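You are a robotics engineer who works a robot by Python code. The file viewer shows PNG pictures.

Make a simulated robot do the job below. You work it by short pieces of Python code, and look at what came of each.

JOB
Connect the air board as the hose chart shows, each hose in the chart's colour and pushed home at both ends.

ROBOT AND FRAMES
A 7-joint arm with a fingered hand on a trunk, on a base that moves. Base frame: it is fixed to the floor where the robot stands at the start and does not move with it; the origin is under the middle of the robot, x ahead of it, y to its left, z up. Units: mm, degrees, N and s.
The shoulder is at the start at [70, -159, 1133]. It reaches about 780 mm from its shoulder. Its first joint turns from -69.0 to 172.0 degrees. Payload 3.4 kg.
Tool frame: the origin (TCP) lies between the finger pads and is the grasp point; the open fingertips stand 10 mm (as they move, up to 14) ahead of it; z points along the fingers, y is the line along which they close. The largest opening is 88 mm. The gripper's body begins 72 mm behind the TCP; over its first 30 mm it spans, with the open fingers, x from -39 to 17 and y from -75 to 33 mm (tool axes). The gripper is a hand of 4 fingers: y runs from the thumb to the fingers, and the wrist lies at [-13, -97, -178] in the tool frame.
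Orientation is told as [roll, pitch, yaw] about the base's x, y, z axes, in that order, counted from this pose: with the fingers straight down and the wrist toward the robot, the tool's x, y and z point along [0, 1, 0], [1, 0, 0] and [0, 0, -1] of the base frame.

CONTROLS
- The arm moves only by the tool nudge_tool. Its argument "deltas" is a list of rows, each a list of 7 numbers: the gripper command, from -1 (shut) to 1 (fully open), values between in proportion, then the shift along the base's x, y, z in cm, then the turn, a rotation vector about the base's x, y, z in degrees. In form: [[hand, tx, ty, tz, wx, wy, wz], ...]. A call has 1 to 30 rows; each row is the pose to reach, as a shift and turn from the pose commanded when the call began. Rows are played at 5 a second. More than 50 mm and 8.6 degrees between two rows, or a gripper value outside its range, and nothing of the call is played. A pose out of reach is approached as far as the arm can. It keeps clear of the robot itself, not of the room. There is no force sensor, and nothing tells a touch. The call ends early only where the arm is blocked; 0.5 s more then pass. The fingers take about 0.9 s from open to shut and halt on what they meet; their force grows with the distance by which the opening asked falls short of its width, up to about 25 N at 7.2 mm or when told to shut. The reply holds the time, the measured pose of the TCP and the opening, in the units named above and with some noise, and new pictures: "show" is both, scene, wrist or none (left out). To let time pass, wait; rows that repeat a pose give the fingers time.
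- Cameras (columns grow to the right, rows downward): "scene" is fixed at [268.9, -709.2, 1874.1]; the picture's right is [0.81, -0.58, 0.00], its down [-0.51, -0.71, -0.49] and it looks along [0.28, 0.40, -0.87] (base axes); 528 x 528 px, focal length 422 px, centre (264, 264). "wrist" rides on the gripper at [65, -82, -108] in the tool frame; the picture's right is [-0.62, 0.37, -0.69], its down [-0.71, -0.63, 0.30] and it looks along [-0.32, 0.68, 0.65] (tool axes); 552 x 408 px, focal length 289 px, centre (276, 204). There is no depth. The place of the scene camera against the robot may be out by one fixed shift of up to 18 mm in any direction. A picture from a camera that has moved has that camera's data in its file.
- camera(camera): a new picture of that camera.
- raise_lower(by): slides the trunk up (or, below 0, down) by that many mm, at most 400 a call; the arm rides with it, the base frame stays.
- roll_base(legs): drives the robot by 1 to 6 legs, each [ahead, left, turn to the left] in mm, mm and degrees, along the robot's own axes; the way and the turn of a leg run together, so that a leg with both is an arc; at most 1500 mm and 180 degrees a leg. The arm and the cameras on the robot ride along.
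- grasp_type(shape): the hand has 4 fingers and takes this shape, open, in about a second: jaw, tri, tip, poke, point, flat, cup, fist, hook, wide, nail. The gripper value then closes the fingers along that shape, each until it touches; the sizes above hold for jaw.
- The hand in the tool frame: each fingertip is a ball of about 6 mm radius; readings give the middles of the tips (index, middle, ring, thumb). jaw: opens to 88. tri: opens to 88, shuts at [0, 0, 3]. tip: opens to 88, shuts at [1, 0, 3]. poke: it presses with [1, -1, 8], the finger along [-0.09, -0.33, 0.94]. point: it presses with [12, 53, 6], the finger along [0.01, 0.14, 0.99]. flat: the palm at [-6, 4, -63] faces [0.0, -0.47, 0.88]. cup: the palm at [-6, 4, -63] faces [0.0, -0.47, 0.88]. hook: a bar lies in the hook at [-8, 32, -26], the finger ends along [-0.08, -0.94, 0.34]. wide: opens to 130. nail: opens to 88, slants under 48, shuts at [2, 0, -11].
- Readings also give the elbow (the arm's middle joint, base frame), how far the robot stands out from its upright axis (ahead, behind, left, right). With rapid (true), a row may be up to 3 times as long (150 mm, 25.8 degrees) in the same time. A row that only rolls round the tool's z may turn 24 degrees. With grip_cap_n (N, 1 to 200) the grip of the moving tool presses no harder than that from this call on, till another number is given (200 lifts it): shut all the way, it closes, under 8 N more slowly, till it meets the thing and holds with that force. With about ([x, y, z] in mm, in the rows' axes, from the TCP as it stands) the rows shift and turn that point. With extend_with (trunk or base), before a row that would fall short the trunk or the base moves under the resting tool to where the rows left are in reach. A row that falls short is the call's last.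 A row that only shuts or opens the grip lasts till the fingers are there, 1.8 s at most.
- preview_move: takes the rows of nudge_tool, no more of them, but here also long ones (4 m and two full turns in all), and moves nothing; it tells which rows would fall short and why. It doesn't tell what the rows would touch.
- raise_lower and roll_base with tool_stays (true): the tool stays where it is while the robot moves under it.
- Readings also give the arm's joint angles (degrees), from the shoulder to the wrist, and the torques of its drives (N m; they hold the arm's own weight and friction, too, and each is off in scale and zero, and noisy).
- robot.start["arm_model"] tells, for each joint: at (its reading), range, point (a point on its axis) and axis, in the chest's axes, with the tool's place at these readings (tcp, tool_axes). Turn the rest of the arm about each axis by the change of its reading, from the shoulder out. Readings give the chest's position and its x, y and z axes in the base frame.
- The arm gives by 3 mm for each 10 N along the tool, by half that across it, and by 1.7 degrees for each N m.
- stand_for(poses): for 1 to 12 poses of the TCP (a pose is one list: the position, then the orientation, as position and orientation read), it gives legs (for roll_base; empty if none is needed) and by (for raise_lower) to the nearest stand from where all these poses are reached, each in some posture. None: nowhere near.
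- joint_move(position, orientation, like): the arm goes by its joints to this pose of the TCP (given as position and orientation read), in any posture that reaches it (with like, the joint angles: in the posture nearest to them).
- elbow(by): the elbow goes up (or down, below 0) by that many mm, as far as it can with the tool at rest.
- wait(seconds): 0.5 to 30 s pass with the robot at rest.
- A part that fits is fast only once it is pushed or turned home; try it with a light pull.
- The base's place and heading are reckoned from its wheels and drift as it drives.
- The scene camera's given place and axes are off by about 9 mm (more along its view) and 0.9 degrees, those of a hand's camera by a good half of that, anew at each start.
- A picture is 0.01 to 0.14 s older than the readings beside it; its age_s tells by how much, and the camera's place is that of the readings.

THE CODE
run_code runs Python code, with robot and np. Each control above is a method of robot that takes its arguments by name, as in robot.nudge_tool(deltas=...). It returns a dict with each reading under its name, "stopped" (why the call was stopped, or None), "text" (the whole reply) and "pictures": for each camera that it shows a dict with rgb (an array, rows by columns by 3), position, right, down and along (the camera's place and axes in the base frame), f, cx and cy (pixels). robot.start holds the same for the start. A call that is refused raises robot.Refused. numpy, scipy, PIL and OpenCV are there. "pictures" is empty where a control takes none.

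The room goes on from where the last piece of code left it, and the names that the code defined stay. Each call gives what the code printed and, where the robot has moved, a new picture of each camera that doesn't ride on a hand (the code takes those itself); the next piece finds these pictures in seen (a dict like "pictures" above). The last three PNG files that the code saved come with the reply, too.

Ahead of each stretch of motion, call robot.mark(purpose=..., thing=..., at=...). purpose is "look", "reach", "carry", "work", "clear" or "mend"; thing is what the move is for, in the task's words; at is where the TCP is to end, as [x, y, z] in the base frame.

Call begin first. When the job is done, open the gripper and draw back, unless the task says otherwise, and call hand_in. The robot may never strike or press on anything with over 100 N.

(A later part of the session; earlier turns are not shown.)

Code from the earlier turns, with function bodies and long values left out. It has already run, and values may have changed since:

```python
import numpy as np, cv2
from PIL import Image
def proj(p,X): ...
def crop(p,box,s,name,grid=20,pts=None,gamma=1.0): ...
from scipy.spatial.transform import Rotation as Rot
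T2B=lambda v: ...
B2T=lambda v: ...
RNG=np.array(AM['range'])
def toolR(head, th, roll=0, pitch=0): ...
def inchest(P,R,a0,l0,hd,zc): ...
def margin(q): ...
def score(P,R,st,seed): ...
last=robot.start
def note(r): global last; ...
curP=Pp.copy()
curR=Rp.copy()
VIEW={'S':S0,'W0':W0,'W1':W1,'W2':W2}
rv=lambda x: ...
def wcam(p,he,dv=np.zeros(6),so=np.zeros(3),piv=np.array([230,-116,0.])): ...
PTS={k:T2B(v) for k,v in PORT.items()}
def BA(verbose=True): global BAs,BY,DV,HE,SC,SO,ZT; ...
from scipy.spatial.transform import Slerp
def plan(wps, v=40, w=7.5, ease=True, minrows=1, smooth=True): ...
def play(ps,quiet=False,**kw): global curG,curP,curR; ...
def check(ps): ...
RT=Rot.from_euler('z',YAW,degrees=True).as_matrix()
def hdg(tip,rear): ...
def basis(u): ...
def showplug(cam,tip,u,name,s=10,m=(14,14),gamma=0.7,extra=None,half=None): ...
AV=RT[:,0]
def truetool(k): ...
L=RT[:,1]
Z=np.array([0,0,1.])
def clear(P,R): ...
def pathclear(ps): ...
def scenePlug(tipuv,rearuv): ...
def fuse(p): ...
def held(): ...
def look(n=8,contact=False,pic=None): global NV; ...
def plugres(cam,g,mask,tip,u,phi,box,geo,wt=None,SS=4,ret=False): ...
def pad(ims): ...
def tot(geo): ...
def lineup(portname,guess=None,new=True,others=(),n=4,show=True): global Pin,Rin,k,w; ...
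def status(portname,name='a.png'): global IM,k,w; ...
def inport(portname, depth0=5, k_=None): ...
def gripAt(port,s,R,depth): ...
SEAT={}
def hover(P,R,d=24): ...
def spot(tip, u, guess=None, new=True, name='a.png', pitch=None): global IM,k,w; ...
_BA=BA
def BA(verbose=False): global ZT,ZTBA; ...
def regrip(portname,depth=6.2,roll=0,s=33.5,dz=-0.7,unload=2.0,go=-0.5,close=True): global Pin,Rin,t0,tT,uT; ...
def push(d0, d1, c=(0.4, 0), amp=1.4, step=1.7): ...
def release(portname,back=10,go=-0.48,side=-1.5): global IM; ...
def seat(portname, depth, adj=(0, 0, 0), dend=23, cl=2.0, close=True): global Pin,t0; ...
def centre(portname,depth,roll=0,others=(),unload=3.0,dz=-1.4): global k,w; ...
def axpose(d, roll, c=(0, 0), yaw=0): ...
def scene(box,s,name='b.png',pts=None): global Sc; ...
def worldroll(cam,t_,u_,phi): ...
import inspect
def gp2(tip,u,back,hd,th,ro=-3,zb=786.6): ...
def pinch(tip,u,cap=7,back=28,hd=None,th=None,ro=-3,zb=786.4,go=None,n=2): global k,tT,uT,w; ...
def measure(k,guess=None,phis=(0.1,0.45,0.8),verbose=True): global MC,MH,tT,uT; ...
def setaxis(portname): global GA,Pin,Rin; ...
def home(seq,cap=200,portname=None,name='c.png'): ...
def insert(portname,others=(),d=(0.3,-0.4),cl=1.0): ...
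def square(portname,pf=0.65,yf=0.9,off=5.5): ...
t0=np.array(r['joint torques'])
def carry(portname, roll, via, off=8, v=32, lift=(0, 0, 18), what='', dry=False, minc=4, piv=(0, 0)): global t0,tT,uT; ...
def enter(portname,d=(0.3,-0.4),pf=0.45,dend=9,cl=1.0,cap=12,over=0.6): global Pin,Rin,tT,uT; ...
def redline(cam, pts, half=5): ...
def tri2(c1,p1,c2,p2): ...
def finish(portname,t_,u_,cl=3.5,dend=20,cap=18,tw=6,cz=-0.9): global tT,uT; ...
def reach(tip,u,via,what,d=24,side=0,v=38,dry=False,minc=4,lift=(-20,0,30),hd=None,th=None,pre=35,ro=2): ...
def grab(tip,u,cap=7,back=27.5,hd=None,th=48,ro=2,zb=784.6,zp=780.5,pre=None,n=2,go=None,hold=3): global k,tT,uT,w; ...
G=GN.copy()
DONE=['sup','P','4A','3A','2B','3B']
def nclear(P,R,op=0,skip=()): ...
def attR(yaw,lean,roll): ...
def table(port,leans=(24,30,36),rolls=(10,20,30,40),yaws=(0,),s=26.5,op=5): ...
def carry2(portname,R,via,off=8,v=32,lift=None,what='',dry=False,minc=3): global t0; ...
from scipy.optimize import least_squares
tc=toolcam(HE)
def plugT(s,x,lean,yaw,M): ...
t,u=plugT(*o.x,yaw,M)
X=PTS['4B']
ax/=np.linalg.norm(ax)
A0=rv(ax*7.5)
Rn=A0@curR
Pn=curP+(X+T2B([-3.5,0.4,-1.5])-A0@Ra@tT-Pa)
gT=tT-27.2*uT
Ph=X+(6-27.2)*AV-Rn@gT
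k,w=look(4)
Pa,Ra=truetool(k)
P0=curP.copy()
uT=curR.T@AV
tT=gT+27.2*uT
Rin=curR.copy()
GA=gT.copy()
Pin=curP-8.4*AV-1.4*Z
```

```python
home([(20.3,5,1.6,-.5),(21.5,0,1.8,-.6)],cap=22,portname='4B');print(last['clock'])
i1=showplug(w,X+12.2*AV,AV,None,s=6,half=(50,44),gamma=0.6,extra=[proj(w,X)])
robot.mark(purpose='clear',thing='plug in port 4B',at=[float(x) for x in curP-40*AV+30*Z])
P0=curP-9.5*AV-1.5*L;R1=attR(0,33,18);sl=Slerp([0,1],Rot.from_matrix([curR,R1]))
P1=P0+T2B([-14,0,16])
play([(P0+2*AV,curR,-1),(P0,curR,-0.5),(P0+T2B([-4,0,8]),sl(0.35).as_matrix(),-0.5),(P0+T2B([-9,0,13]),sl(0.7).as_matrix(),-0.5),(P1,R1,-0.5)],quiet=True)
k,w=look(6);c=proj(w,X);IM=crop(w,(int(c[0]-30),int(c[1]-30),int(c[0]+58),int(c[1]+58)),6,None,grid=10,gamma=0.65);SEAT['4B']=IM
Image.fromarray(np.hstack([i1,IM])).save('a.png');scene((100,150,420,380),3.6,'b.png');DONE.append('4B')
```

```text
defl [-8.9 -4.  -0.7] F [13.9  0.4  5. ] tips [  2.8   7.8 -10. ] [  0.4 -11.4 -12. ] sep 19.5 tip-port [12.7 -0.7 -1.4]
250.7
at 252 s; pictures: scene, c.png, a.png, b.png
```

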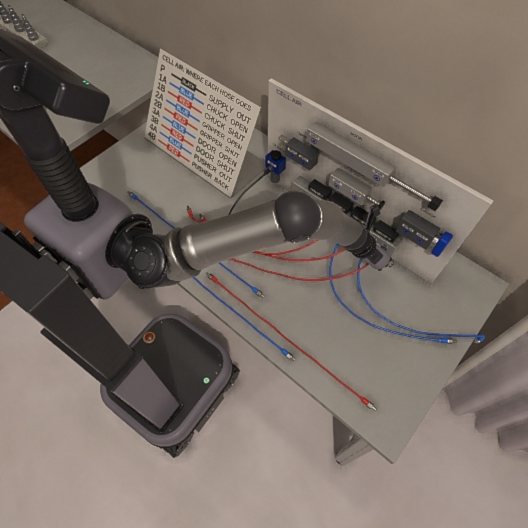

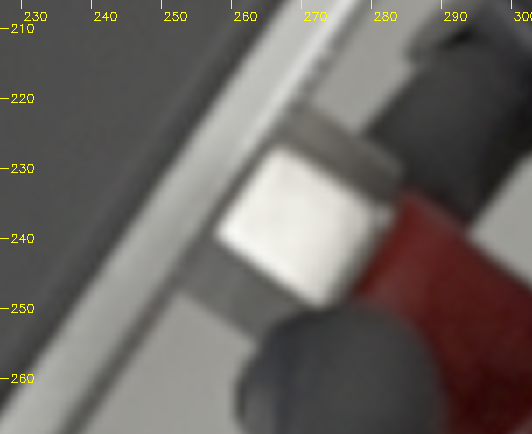

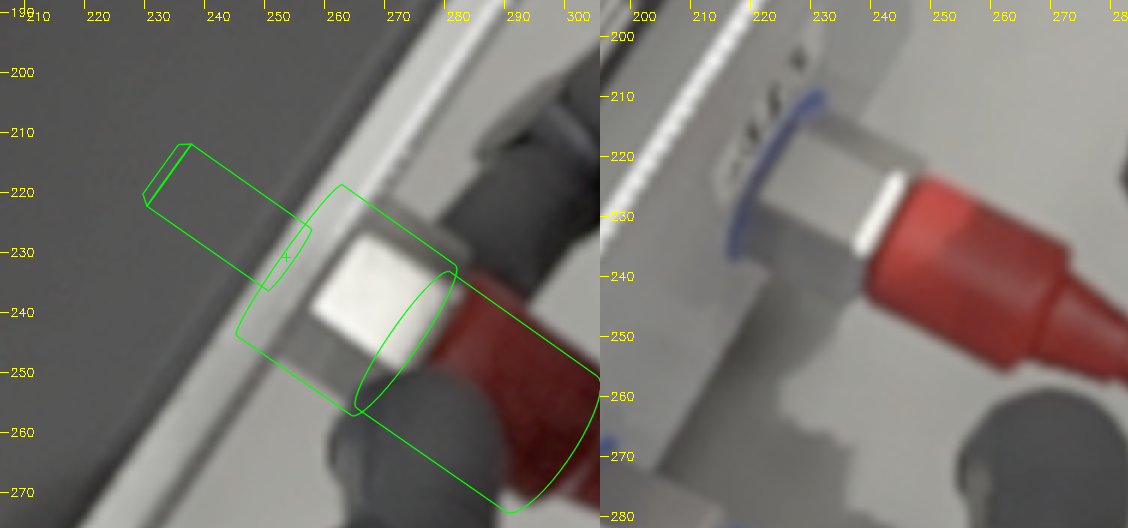

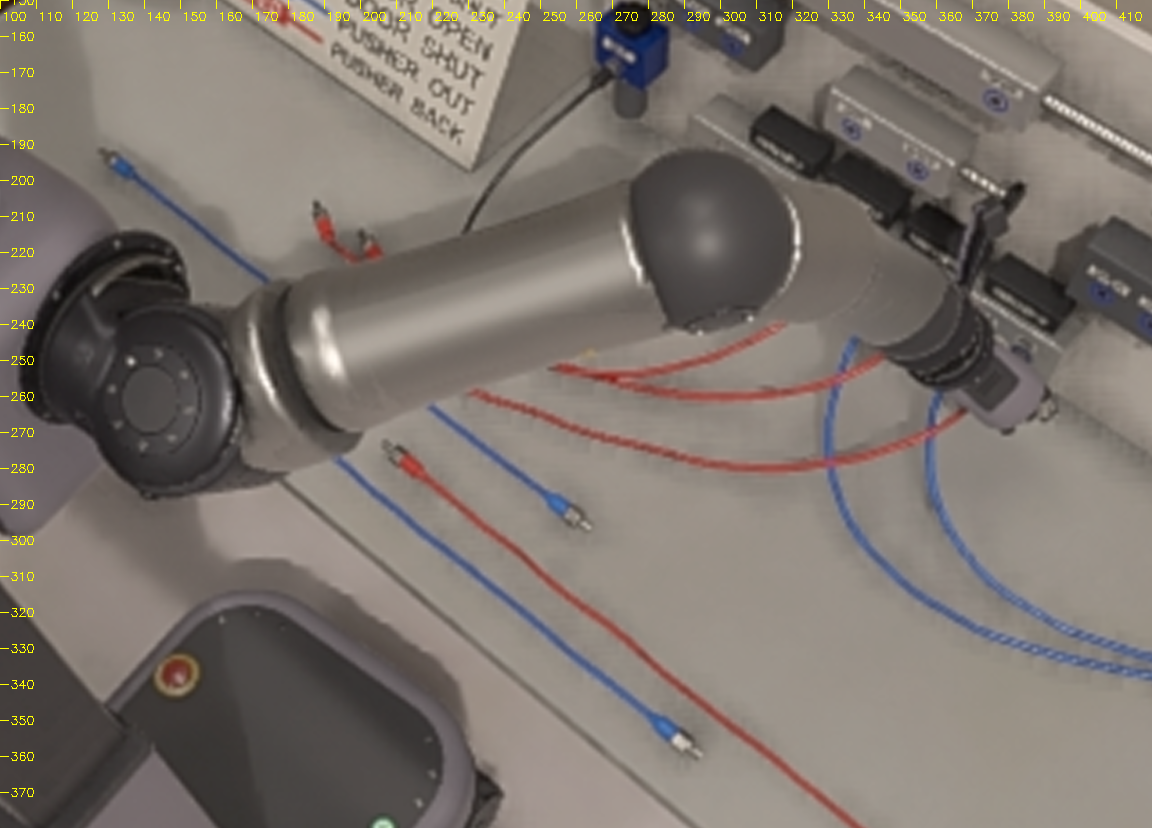

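```python
TH=38;GO=-0.45
table('2A',leans=(22,28),rolls=(-10,-18,-26),s=28)
tip,u,hd=scenePlug((264,296.2),(245,282.5));print(B2T(tip),hd)
reach(tip,u,[([660,-520,895],0.35),([530,-400,865],0.78)],'right plug of the blue hose for 2A',lift=(-12,0,14),ro=0,pre=25)
tip,u=spot(tip,u);scene((100,150,420,380),3.6,'b.png')
```

```text
0 22 -10 (1.7, 'cam', 'gripper') (-1.6, 'ixMid', '2B') (-2.5, 'ixDIP', '2B') every row is in reach
0 22 -18 (15.0, 'thenar', 'manifold') (3.1, 'ixMid', '2B') (0.8, 'ixDIP', '2B') every row is in reach
0 22 -26 (15.0, 'thenar', 'manifold') (6.4, 'ixDIP', '2B') (4.5, 'ixDIP', '2B') every row is in reach
0 28 -10 (0.6, 'cam', 'gripper') (-2.0, 'ixMid', '2B') (-2.5, 'ixDIP', '2B') every row is in reach
0 28 -18 (16.4, 'cam', 'gripper') (2.7, 'ixMid', '2B') (0.7, 'ixDIP', '2B') every row is in reach
0 28 -26 (19.5, 'thenar', 'manifold') (6.3, 'ixDIP', '2B') (4.4, 'ixDIP', '2B') every row is in reach
[ 482.63984563 -417.07959574  787.6       ] -88.25776918731152
14 rows (42.4, 'cam', 'pushrod') (177.9, 'wrist', 'manifold') every row is in reach
t 255.7 tcp [ 479.8 -379.1  795.2] err [-2.   1.3 -0.3] 0.3 gap 24.8 q [106, 18, 20, 109, 123, 68, 72]
plug [ 481.3 -420.3  787.6] hd -91.0 moved [-1.3 -3.3 -0. ] fit 0.12 pitch 1.4
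at 256 s; pictures: scene, a.png, b.png
```

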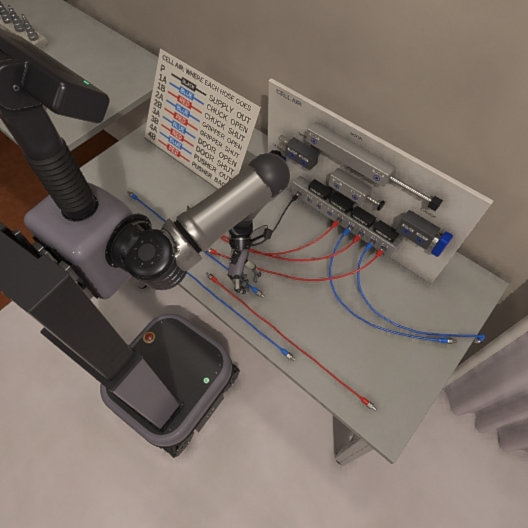

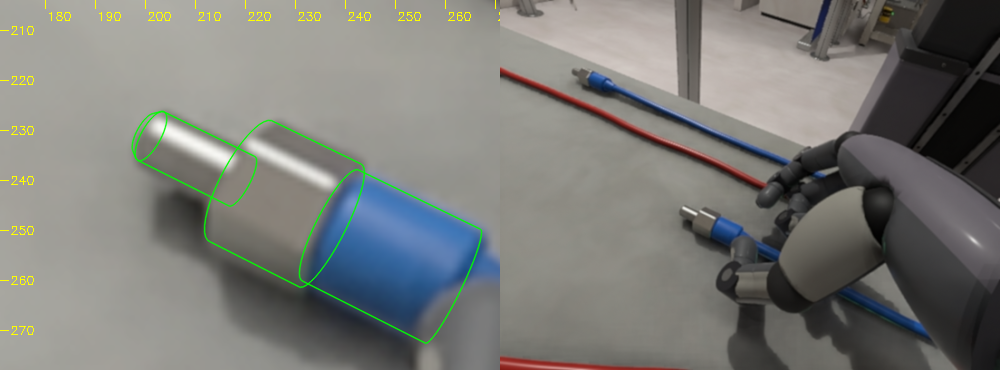

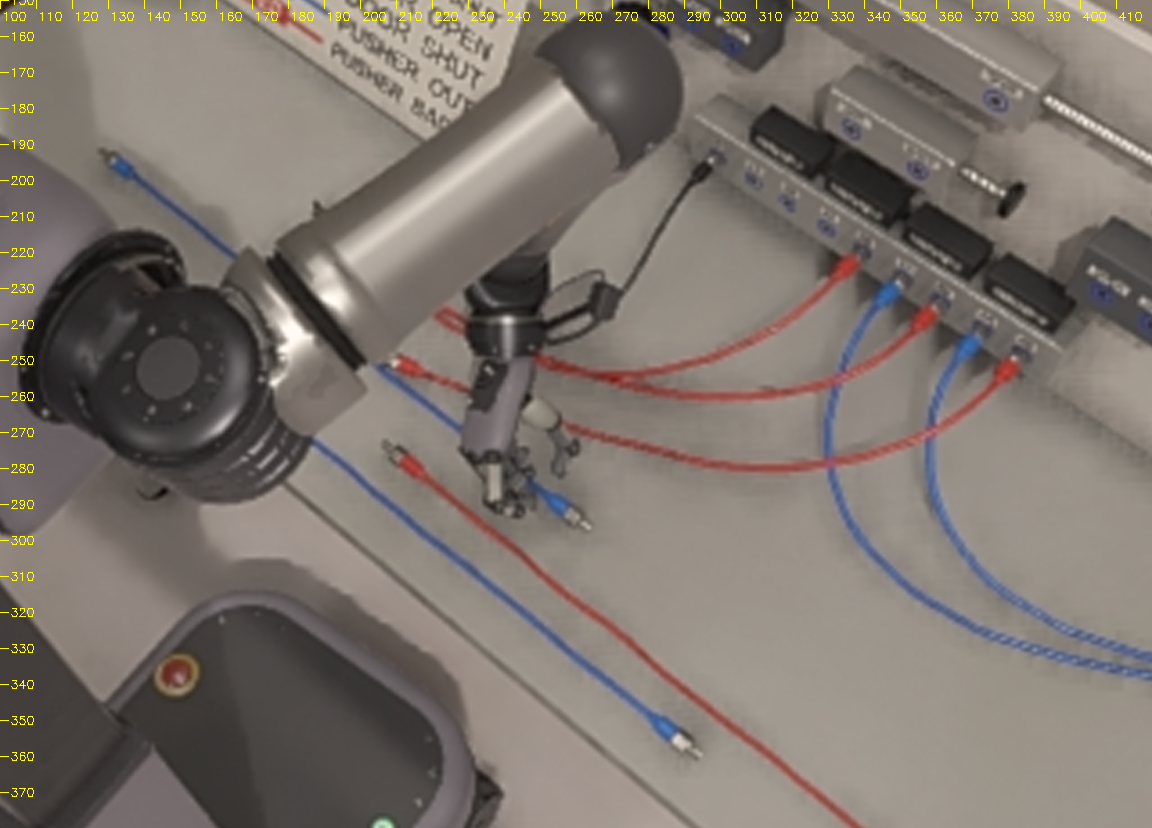

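```python
def grabN(tip,u,cap=15,back=28,hd=None,th=38,ro=0,zb=785.6,n=2,go=None,zs=None):
    global tT,uT,k,w
    go=GO if go is None else go
    P,R=gp2(tip,u,back,hdg(tip,tip-u) if hd is None else hd,th,ro,zb)
    r=play([(P+(curP-P)*0.5*Z-R[:,2]*[1,1,0]*6,R,go),(P+[0,0,3.5],R,go),(P,R,go),(P,R,-1)],quiet=True,grip_cap_n=cap)
    k,w=look(n,contact=True);Pa,Ra=truetool(k);f=np.array(r['fingertips'])
    print('defl',B2T(Pa-curP).round(1),'ball z',[round(float((Pa+Ra@f[i])[2]),1) for i in (0,3)])
    if not held(): return False
    uT=Ra.T@u;uT[1]=0;uT/=np.linalg.norm(uT);tT=(f[0]+f[3])/2+[0,.6,0]+back*uT;Pa,Ra,w=measure(k)
    showplug(w,Pa+Ra@tT,Ra@uT,'b.png',s=5,half=(56,44));return True
def carry3(portname,R,via,off=8,v=34,lift=(0,0,18),what='',dry=False,minc=3,app=(-16,0,4)):
    # via: (table position, rotation matrix)
    global t0
    P=PTS[portname]-off*AV-R@tT
    wps=([] if lift is None else [(curP+T2B(lift),curR,-1)])+[(T2B(p),Rv,-1) for p,Rv in via]+[(P+T2B(app),R,-1),(P,R,-1)]
    ps=plan(wps,v=v);c=pathclear(ps);c2=min(nclear(p,r) for p,r,g in ps);t=check(ps);print(len(ps),'rows',c,c2,t)
    if dry: return ps
    assert c[0]>minc and c2[0]>0 and 'fall short' not in t
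    robot.mark(purpose='carry',thing=what,at=[float(x) for x in P])
    r=play(ps);t0=np.array(r['joint torques']);print('held' if held() else 'LOST')
assert grabN(tip,u)
ln=np.degrees(np.arctan2(uT[2],uT[0]));print(ln)
carry3('2A',attR(0,min(ln,32)-2,-22),[([490,-392,880],toolR(-78,ln+20,-2)),([585,-395,900],toolR(-45,ln+22,-8)),([690,-406,876],toolR(-14,ln+9,-18))],what='blue hose plug to 2A')
lineup('2A',others=['1B'],n=3)
```

```text
defl [-2.1  0.6  1.8] ball z [788.4, 788.6]
t 258.2 fit 0.25 dir [ 0.014 -0.964  0.265] s 28.7 axis above tips -2.2 lean 22.4 tips [  3.4   6.3 -11.2] [  1.9 -13.3 -12.7]
22.357166698480974
16 rows (25.0, 'cam', 'gripper') (8.1, 'ixDIP', '2B') every row is in reach
t 262.0 tcp [ 755.3 -416.7  846.3] err [-2.1  0.2  1.3] 0.2 gap 6.1 q [109, 7, 11, 88, 82, 70, -5]
held
2A [0.2 0.4] 0.5 skip; 1B [-0.   0.9] 0.35 skip; 
t 262.0 fit 0.3 dir [ 1.    -0.001  0.005] s 28.4 axis above tips -2.3 lean 20.2 tips [  3.7   8.  -10.4] [  2.  -11.7 -11.5]
tip-port [-9.6 -2.1  2.1] port [ 792.4 -410.   851.9]
at 262 s; pictures: scene, b.png, a.png
```

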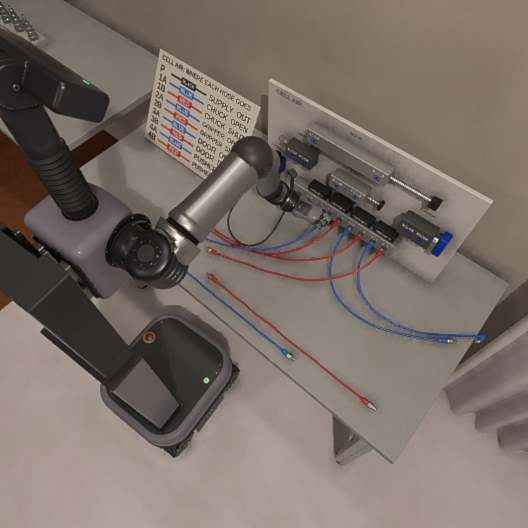

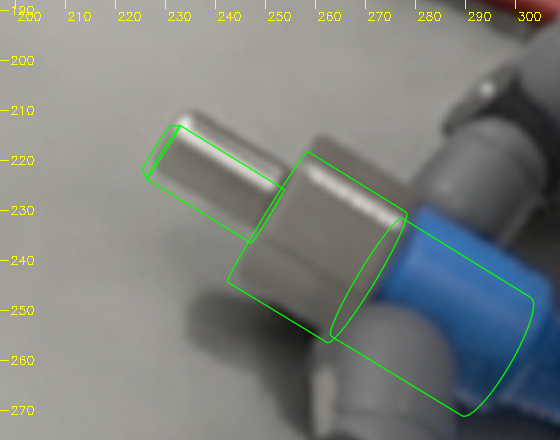

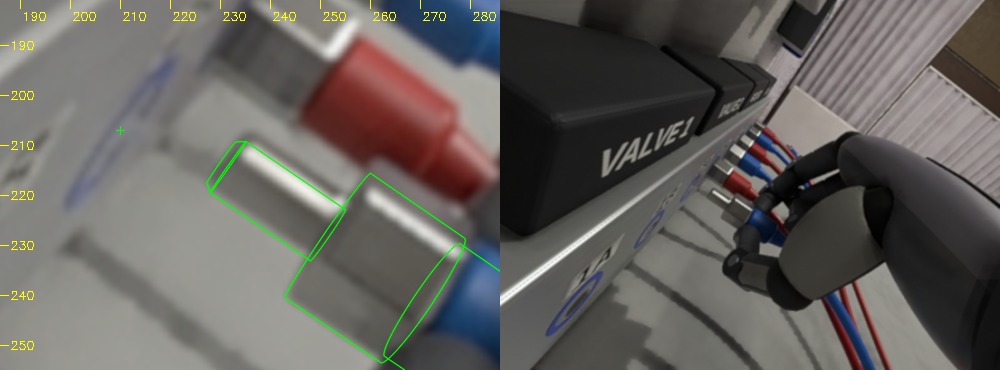

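```python
k,w=look(8);Pa,Ra=truetool(k)
def manual(tipuv,rearuv,port,yaws=(-4,0,4),pick=0,name='a.png'):
    global tT,uT,gT
    f=np.array(VIEW[k]['read']['fingertips']);M=(f[0]+f[3])/2+[0,.4,0];Pa,Ra=truetool(k);ww=wcam(VIEW[k],HE,DV.get(k,np.zeros(6)))
    for yaw in list(yaws)+[pick]:
        def res(z):
            t,u=plugT(*z,yaw,M);return np.r_[proj(tc,t)-tipuv,proj(tc,t-38.6*u)-rearuv]
        o=least_squares(res,[27,-1,20]);t,u=plugT(*o.x,yaw,M)
        print('yaw',yaw,'s,x,lean',o.x.round(1),res(o.x).round(1),'tip-port',B2T(Pa+Ra@t-PTS[port]).round(1),B2T(Ra@u).round(2))
    tT,uT=t,u;gT=t-o.x[0]*u
    showplug(ww,Pa+Ra@t,Ra@u,name,s=9,half=(56,48),gamma=0.6,extra=[proj(ww,PTS[port])])
crop(w,(195,185,320,285),9,'b.png',gamma=0.6,grid=10)
manual((232,213),(297,257),'2A')
```

```text
yaw -4 s,x,lean [28.3 -0.8 25.7] [-0.3 -0.1  0.3  0.2] tip-port [-10.   -4.1   1.6] [ 0.99 -0.1  -0.06]
yaw 0 s,x,lean [27.9 -0.8 20.2] [-0.3 -0.2  0.3  0.3] tip-port [-10.   -1.3   3.4] [1. 0. 0.]
yaw 4 s,x,lean [27.8 -0.7 15. ] [ 0.  0. -0. -0.] tip-port [-10.4   1.5   5. ] [0.99 0.1  0.06]
yaw 0 s,x,lean [27.9 -0.8 20.2] [-0.3 -0.2  0.3  0.3] tip-port [-10.   -1.3   3.4] [1. 0. 0.]
at 262 s; pictures: b.png, a.png
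```

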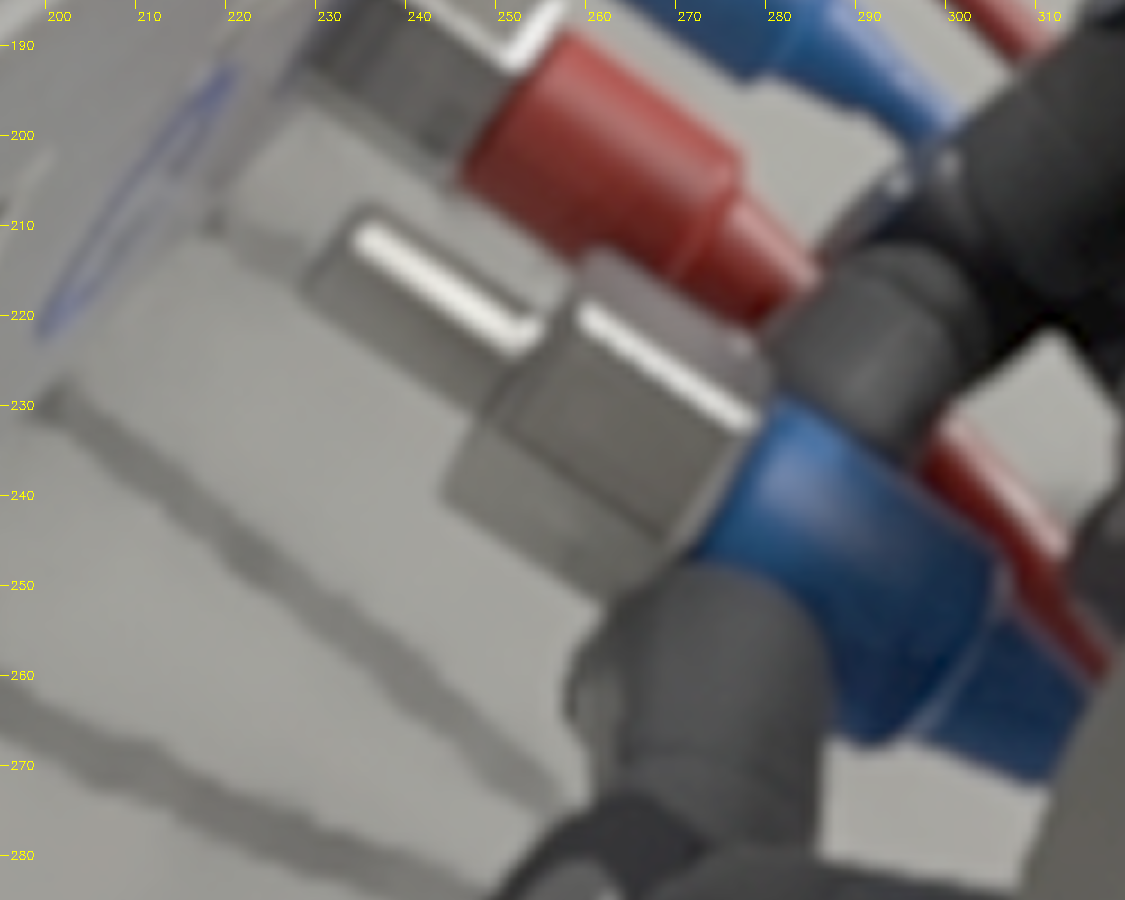

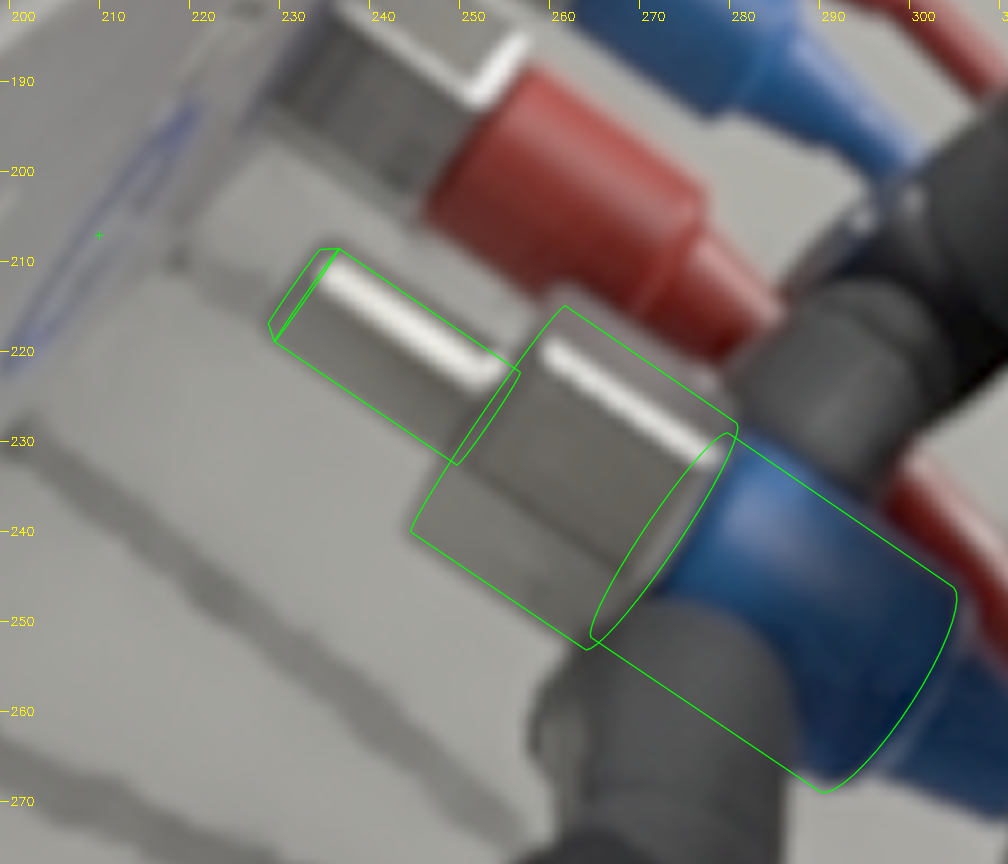

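```python
manual((232.2,212.4),(297.5,256.8),'2A',yaws=())
def enterS(port,sw=1.8,dend=9,cl=1.0,cap=None,sgn=1,press=1.7):
    # enter with a short slide along the line of sight, then level the plug and push
    global Pin,Rin,GA,tT,uT
    Pa,Ra=truetool(k);X=PTS[port];ww=wcam(VIEW[k],HE,DV.get(k,np.zeros(6)));s=(tT-gT)@uT
    v=ww['position']-X;v-=(v@AV)*AV;v/=np.linalg.norm(v);v*=sgn
    P0=curP+(X-Ra@tT-Pa);Pin=curP+(X-s*AV-Ra@gT-Pa);Rin=curR.copy();GA=gT.copy()
    m=lambda f,x,e,c=0:(P0+(Pin-P0)*f+x*AV+e*v+c*L,Rin,-1)
    gap=-(Pa+Ra@tT-X)@AV
    ps=([m(0,-4,-sw)] if gap>6 else [])+[m(0,-1.2,-sw),m(0,press-.3,-sw,.2*cl),m(0,press,-sw/3,.3*cl),m(0.1,press+.3,sw*.4,.4*cl),m(0.3,press+.8,sw*1.1,.4*cl),m(0.8,4.3,sw*.4,.5*cl),m(1,6.5,0,.8*cl),m(1,dend,0,cl)]
    c=min(pathclear(ps),min(nclear(p,r,0,(port,)) for p,r,g in ps));print('clear',c);assert c[0]>0
    robot.mark(purpose='work',thing='push the plug home in port '+port,at=[float(x) for x in Pin+13*AV])
    uT=Ra.T@AV;tT=gT+s*uT
    play(ps,quiet=True,**({} if cap is None else {'grip_cap_n':cap}));F=status(port,'c.png');print(last['clock'])
    Pa,Ra=truetool(k);d=(Pa+Ra@tT-X)@AV;showplug(w,X+d*AV,AV,'a.png',s=8,half=(56,50),gamma=0.6,extra=[proj(w,X)]);return d,F
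enterS('2A')
```

```text
yaw 0 s,x,lean [27.9 -0.4 20.1] [-0.2 -0.1  0.2  0.2] tip-port [-10.   -1.1   3.8] [1.   0.   0.01]
clear (2.1, 'ixDIP', '2B')
defl [-3.5 -1.   0.7] F [ 7.7  0.7 -1.5] tips [  3.7   8.  -10.4] [  1.1 -12.4 -11.7] sep 20.6 tip-port [ 7.4 -0.2 -0.2]
264.2
at 264 s; pictures: scene, c.png, a.png
```

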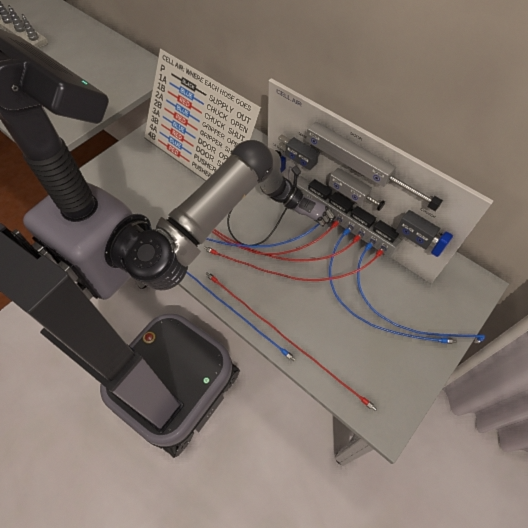

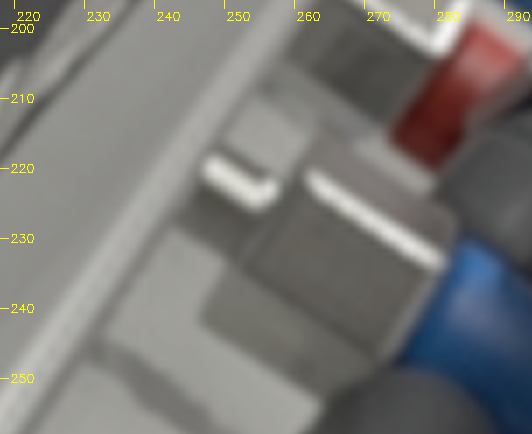

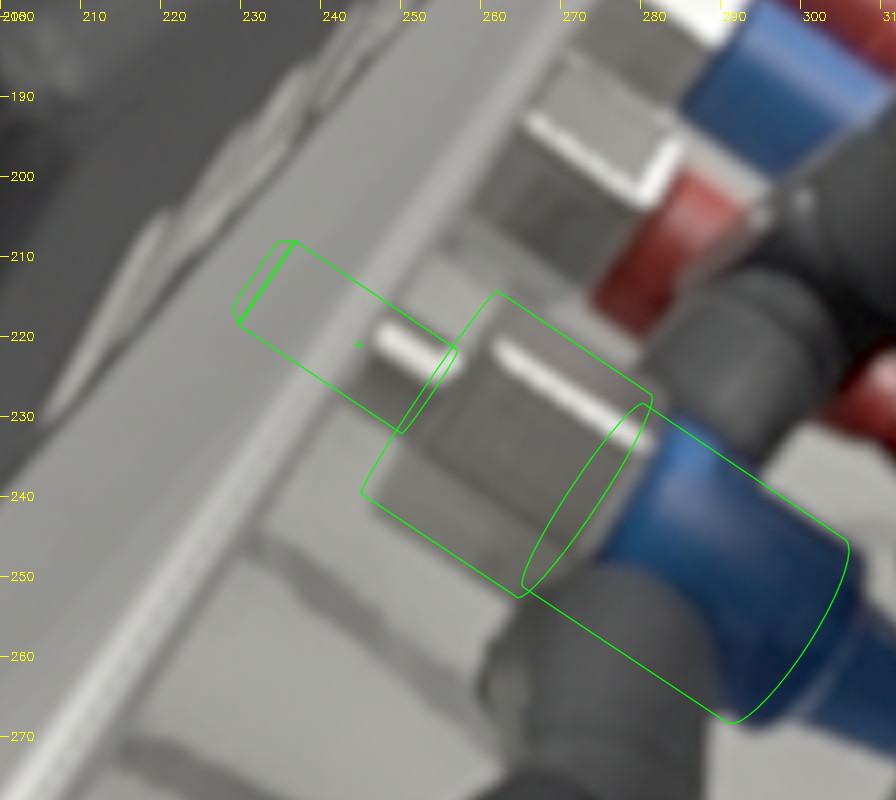

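```python
def pushhome(port,cl=3.0,dend=20.5,cap=20,tw=5,cz=-0.6,d0=11):
    seq=[(d0,0,.4*cl,.3*cz),(13,0,.5*cl,.5*cz),(15,tw,.62*cl,.8*cz),(16.5,0,.72*cl,cz),(18,-tw,.83*cl,cz),(dend-1,0,.93*cl,cz),(dend,0,cl,cz)]
    ps=[axpose(min(d-2,12),r,(0,0)) for d,r,_,_ in seq];c=pathclear(ps),min(nclear(p,r,0,(port,)) for p,r,g in ps);print('clear',c);assert c[0][0]>1.5
    F=home(seq,cap=cap,portname=port);Pa,Ra=truetool(k);return (Pa+Ra@tT-PTS[port])@AV,F
def letgo(port,R1,back=9.5,side=-2.3,away=(-14,0,16),go=-0.52):
    global k,w,IM
    P0=curP-back*AV+side*L;P1=P0+T2B(away);sl=Slerp([0,1],Rot.from_matrix([curR,R1]))
    robot.mark(purpose='clear',thing='plug in port '+port,at=[float(x) for x in P1])
    up=-curR[:,2];up=up-(up@AV)*AV;up/=np.linalg.norm(up)
    play([(P0+2*AV,curR,-1),(P0,curR,go),(P0+(P1-P0)*0.2+5*up,sl(0.3).as_matrix(),go),(P0+(P1-P0)*0.6+4*up,sl(0.67).as_matrix(),go),(P1,R1,go)],quiet=True)
    k,w=look(6);c=proj(w,PTS[port]);IM=crop(w,(int(c[0]-30),int(c[1]-30),int(c[0]+58),int(c[1]+58)),6,None,grid=10,gamma=0.65);SEAT[port]=IM
    Image.fromarray(np.hstack([IM,cv2.resize(w['rgb'],(714,528),interpolation=cv2.INTER_CUBIC)])).save('a.png')
    if port not in DONE: DONE.append(port)
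d,F=pushhome('2A',tw=-5)
if d>12.5 and F[0]>9: letgo('2A',attR(0,34,-14));scene((100,150,420,380),3.6,'b.png')
```

```text
clear ((12.4, 'cam', 'board'), (2.0, 'ixMid', '2B'))
defl [-7.6 -2.7  1.4] F [18.3  2.6 -0.4] tips [  3.6   8.6 -10.9] [  1.7 -10.8 -11.3] sep 19.5 tip-port [14.8 -0.1 -0. ]
at 267 s; pictures: scene, c.png, a.png, b.png
```

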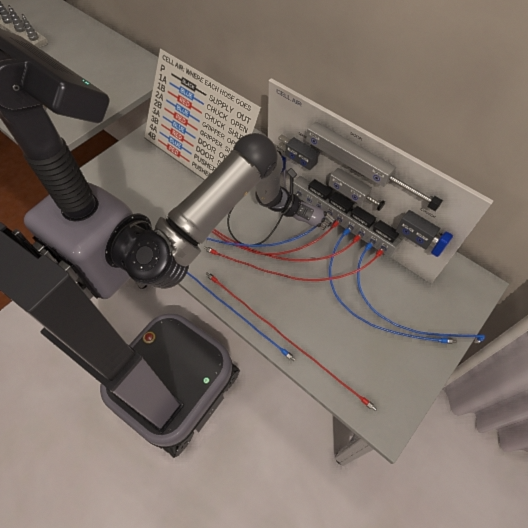

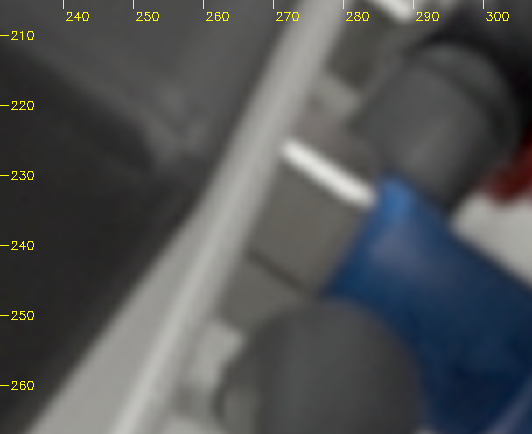

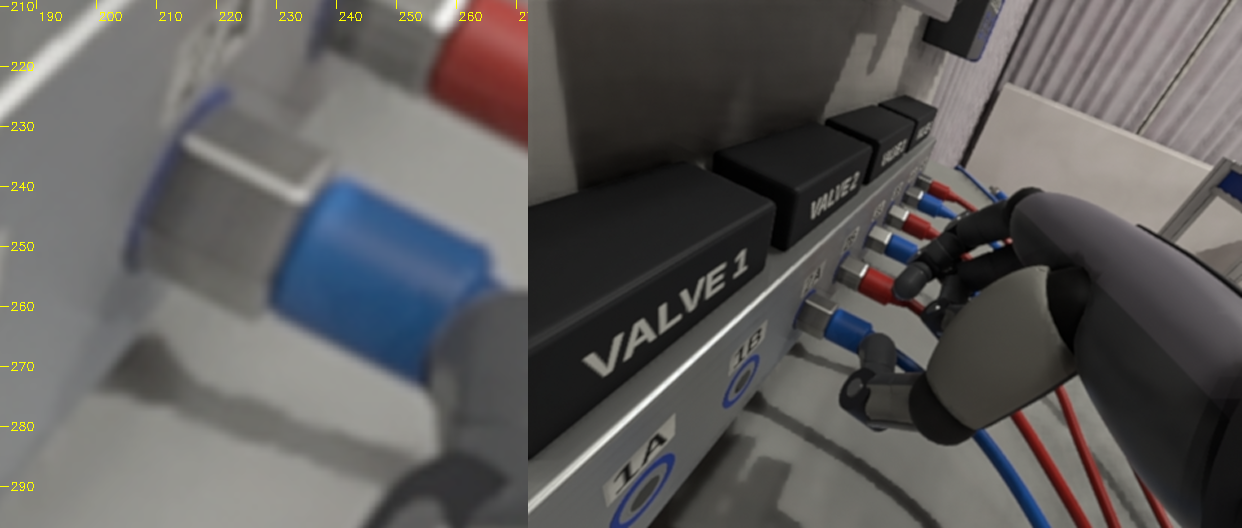

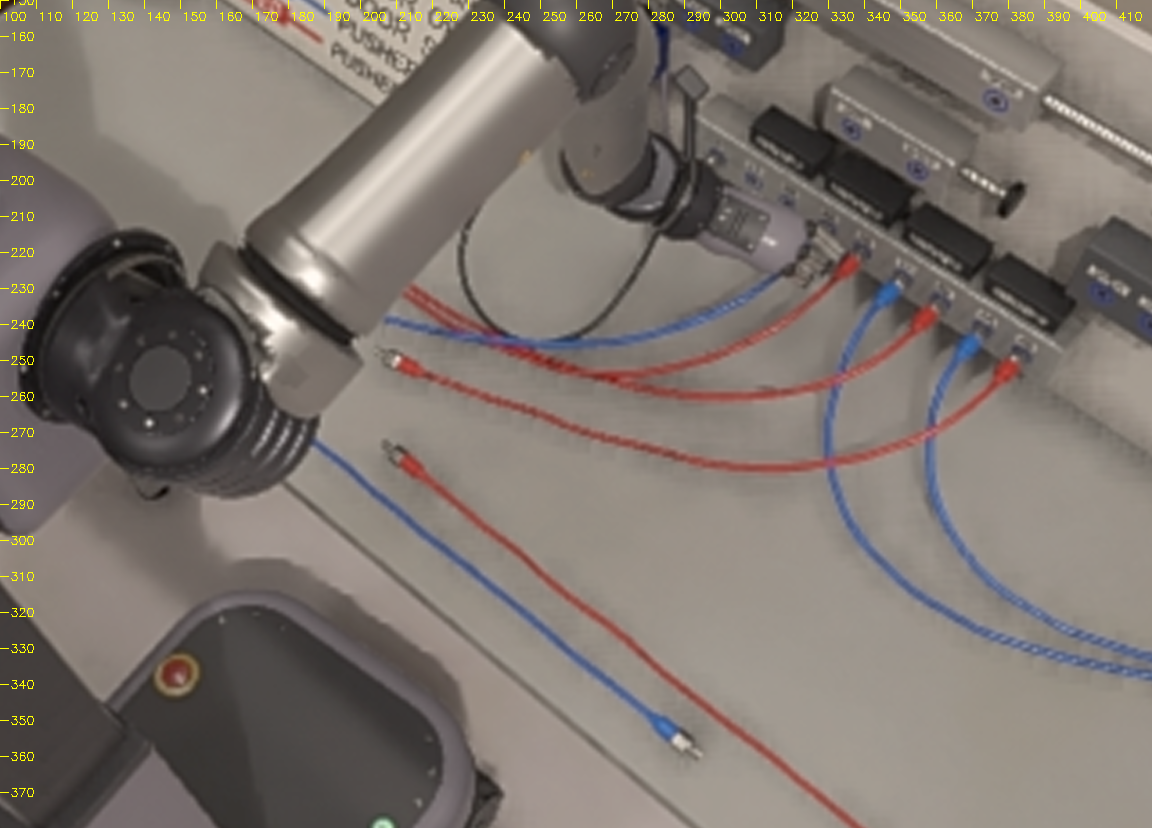

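```python
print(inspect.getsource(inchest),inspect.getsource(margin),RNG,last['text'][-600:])
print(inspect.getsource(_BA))
for nm,a,b in [('r1L',(205.7,272.7),(225,287.5)),('b1L',(127.5,191.5),(150,208)),('r2F',(203.5,248.5),(216,254))]:
    t_,u_,h=scenePlug(a,b);print(nm,B2T(t_).round(0),round(h))
scene((100,150,280,310),6,'b.png')
```

```text
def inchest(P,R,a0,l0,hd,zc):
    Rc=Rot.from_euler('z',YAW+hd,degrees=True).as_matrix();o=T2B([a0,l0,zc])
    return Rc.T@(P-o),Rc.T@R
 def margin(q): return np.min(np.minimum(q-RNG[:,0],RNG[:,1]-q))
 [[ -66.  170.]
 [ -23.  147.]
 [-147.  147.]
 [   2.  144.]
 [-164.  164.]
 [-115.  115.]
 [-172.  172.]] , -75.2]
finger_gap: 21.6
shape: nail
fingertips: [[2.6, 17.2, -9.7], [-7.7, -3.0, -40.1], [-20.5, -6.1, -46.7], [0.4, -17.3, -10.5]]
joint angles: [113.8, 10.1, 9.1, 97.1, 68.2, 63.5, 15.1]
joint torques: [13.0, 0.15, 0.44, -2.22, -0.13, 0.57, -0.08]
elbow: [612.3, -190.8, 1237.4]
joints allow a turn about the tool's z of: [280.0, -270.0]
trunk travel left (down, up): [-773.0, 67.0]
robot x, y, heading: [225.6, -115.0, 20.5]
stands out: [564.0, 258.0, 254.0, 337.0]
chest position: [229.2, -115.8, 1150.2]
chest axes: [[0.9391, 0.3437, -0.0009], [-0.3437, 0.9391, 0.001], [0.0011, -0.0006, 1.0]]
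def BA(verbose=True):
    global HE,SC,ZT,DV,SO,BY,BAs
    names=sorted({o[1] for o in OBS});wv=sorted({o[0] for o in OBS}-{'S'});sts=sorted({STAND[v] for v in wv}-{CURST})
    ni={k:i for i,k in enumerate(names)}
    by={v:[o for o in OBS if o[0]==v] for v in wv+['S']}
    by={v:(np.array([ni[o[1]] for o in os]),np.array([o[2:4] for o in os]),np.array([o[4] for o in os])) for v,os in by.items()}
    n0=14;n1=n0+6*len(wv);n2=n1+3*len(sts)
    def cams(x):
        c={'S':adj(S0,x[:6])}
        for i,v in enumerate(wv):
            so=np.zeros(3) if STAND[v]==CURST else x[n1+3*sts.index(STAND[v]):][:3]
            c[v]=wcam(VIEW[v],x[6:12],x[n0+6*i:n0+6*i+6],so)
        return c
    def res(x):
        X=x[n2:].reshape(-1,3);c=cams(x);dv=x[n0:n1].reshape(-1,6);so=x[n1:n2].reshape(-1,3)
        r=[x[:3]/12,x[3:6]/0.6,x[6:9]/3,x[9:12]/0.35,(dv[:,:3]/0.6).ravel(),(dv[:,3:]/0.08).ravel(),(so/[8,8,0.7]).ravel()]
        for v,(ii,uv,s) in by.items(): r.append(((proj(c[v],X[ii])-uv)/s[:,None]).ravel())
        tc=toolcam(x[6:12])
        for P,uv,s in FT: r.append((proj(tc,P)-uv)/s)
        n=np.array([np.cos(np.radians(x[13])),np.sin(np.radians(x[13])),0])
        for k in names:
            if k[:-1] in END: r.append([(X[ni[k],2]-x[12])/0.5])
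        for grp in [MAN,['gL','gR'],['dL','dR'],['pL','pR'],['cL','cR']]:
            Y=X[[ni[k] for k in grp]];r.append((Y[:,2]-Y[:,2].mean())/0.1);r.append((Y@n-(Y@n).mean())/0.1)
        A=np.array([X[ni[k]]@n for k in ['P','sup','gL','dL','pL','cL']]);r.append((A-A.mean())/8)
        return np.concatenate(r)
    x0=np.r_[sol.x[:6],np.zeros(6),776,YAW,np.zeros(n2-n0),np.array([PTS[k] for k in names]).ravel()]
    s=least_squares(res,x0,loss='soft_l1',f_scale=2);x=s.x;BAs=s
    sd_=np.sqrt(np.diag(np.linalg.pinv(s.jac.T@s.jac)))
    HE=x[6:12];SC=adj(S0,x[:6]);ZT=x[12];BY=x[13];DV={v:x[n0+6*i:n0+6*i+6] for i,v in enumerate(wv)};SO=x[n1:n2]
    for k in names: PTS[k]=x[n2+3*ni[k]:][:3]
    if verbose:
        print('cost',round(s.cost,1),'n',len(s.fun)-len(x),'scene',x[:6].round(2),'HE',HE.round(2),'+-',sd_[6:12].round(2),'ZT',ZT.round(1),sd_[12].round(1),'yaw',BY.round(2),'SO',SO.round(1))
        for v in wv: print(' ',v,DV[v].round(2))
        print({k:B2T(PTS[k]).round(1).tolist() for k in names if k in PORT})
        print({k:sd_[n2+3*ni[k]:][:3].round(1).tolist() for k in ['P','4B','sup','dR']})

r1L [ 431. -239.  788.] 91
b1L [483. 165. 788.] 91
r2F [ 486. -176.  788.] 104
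at 267 s; pictures: b.png
```

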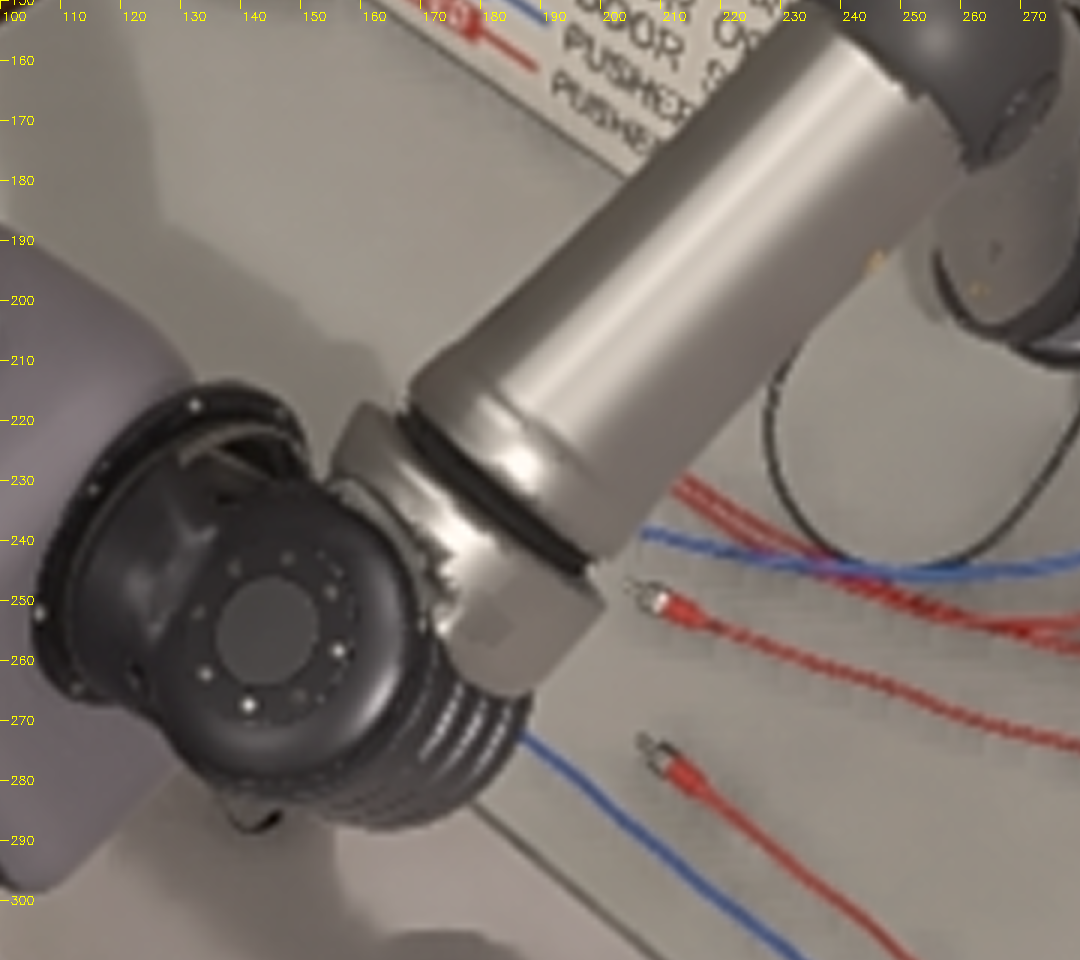

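```python
def pk(a,l,hd,th=38):
    u=RT@np.array([np.cos(np.radians(hd)),np.sin(np.radians(hd)),0]);return gp2(T2B([a,l,787.6]),u,28,hd,th,0)
def ins(port,lean,roll,yaw=0):
    R=attR(yaw,lean,roll);return PTS[port]+(12.5-28)*AV-R@G,R
POS={'r1L':pk(431,-239,90),'b1L':pk(400,-10,90),'r2F':pk(486,-176,104),'b2F':pk(490,-10,100),'r3F':pk(585,-20,60),'r4F':pk(565,-85,80),
 'r1F':pk(490,-760,-95),'b1F':pk(420,-640,-90),'b4F':pk(700,-900,-70),'b3F':pk(690,-890,-70),
 '1B':ins('1B',22,-20),'1A':ins('1A',40,0),'cR':ins('cR',22,-20),'cL':ins('cL',22,-25),'pR':ins('pR',22,-28),'pL':ins('pL',22,-25),'gR':ins('gR',22,0),'gL':ins('gL',22,-20),'dL':ins('dL',22,0),'dR':ins('dR',22,0)}
seeds=[np.array([110,20,10,97,68,63,15.]),np.array([80,60,50,110,0,70,-40.]),np.array([90,30,40,110,-20,70,-60.])]
def sc(n,st): 
    r=[score(*POS[n],st,s) for s in seeds[:2]];return max(r,key=lambda x:x[0])
import time;t1=time.time()
for st in [(190,-170,5,1150),(190,-170,5,1215),(100,-170,5,1200),(60,-100,0,1200),(100,-50,-10,1200),(150,0,-20,1200),(100,-250,20,1200),(100,-350,30,1200),(190,-450,5,1200),(100,-450,10,1200),(150,-350,0,1200)]:
    print(st,' '.join('%s:%d'%(n,sc(n,st)[0]) for n in POS))
print(time.time()-t1)
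```

```text
(190, -170, 5, 1150) r1L:5 b1L:14 r2F:12 b2F:20 r3F:25 r4F:19 r1F:43 b1F:37 b4F:-116 b3F:-101 1B:29 1A:36 cR:40 cL:44 pR:36 pL:33 gR:37 gL:21 dL:32 dR:21
(190, -170, 5, 1215) r1L:19 b1L:27 r2F:25 b2F:33 r3F:32 r4F:32 r1F:29 b1F:49 b4F:-134 b3F:-118 1B:28 1A:34 cR:46 cL:47 pR:35 pL:32 gR:35 gL:20 dL:38 dR:29
(100, -170, 5, 1200) r1L:23 b1L:29 r2F:35 b2F:33 r3F:37 r4F:41 r1F:-27 b1F:45 b4F:-192 b3F:-177 1B:-5 1A:34 cR:1 cL:17 pR:32 pL:29 gR:30 gL:10 dL:33 dR:37
(60, -100, 0, 1200) r1L:34 b1L:28 r2F:38 b2F:26 r3F:42 r4F:32 r1F:-97 b1F:30 b4F:-279 b3F:-264 1B:-48 1A:-5 cR:-95 cL:-65 pR:-19 pL:-14 gR:-4 gL:-27 dL:-8 dR:-30
(100, -50, -10, 1200) r1L:36 b1L:24 r2F:38 b2F:24 r3F:43 r4F:30 r1F:-105 b1F:23 b4F:-298 b3F:-282 1B:-37 1A:10 cR:-108 cL:-72 pR:-13 pL:-4 gR:13 gL:-4 dL:13 dR:-31
(150, 0, -20, 1200) r1L:40 b1L:21 r2F:40 b2F:23 r3F:41 r4F:29 r1F:-124 b1F:13 b4F:-315 b3F:-300 1B:-20 1A:23 cR:-122 cL:-77 pR:-7 pL:13 gR:28 gL:18 dL:27 dR:-29
(100, -250, 20, 1200) r1L:18 b1L:34 r2F:29 b2F:42 r3F:39 r4F:41 r1F:30 b1F:48 b4F:-148 b3F:-134 1B:18 1A:38 cR:41 cL:45 pR:41 pL:37 gR:39 gL:20 dL:37 dR:33
(100, -350, 30, 1200) r1L:18 b1L:34 r2F:31 b2F:43 r3F:31 r4F:49 r1F:44 b1F:42 b4F:-85 b3F:-71 1B:9 1A:38 cR:47 cL:52 pR:37 pL:32 gR:36 gL:-6 dL:32 dR:28
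(190, -450, 5, 1200) r1L:32 b1L:-121 r2F:29 b2F:-81 r3F:-193 r4F:6 r1F:41 b1F:38 b4F:8 b3F:19 1B:-115 1A:-78 cR:33 cL:26 pR:8 pL:3 gR:-197 gL:-292 dL:-60 dR:30
(100, -450, 10, 1200) r1L:36 b1L:-66 r2F:34 b2F:-69 r3F:-348 r4F:8 r1F:33 b1F:37 b4F:-60 b3F:-52 1B:-92 1A:-54 cR:35 cL:29 pR:-21 pL:-53 gR:-105 gL:-199 dL:-64 dR:29
(150, -350, 0, 1200) r1L:24 b1L:10 r2F:36 b2F:13 r3F:-76 r4F:21 r1F:37 b1F:41 b4F:-66 b3F:-54 1B:-64 1A:10 cR:36 cL:31 pR:13 pL:10 gR:-42 gL:-145 dL:9 dR:34
5.403728246688843
at 267 s; pictures: none, as the robot has not moved
```

```python
print(clear(curP+60*Z,curR),clear(curP+30*Z,curR))
robot.mark(purpose='reach',thing='left plug of the red hose for 1B',at=[float(x) for x in POS['r1L'][0]])
r=note(robot.raise_lower(by=60));print(B2T(np.array(r['position'])-curP).round(1),r['stopped'],r['chest position'])
curP=curP+60*Z
tip,u,hd=scenePlug((205.7,272.7),(225,287.5))
ps=reach(tip,u,[([600,-370,905],0.4),([470,-325,862],0.78)],'left plug of the red hose for 1B',lift=(-30,4,0),ro=0,pre=25,dry=True)
```

```text
(19.5, 'cam', 'gripper') (19.4, 'cam', 'gripper')
[ 0.2 -0.8 58.7] None [230.3, -115.6, 1210.4]
15 rows (38.8, 'cam', 'gripper') (303.5, 'palm2', 'chart') would fall short: row 9, 10, 11 (row 9: joint 4 at its end (1 is at the shoulder); short by 29.0 mm and 7.0 degrees; another posture of the arm reaches the last pose; with extend_with the robot looks for a place from which the rows are in reach)
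at 269 s; pictures: scene
```

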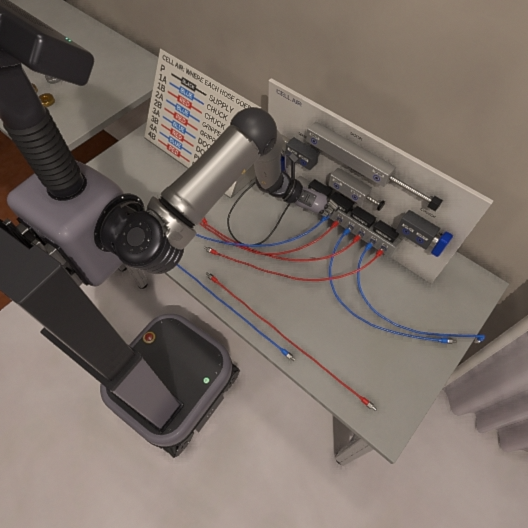

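```python
def goto(wps,what,purpose='reach',v=38,dry=False,minc=3,at=None):
    ps=plan(wps,v=v);c=pathclear(ps);c2=min(nclear(p,r) for p,r,g in ps);t=check(ps);print(len(ps),'rows',c,c2,t)
    if dry: return ps
    assert c[0]>minc and c2[0]>-1 and 'fall short' not in t
    robot.mark(purpose=purpose,thing=what,at=[float(x) for x in (wps[-1][0] if at is None else at)]);return play(ps)
P,R=gp2(tip,u,28,hd,38,0);Ph=hover(P,R,22)
wps=[(curP+T2B([-40,8,-6]),toolR(8,35,-10),GO),(T2B([590,-340,870]),toolR(45,38,-3),GO),(T2B([480,-295,822]),toolR(80,38,0),GO),(Ph,R,GO)]
ps=goto(wps,'',dry=True);print(B2T(Ph),check(ps+[(P,R,GO)]))
```

```text
14 rows (44.7, 'cam', 'gripper') (49.4, 'thTip', 'valves') every row is in reach
[ 430.84352589 -274.76583459  793.93338577] every row is in reach
at 269 s; pictures: scene
```

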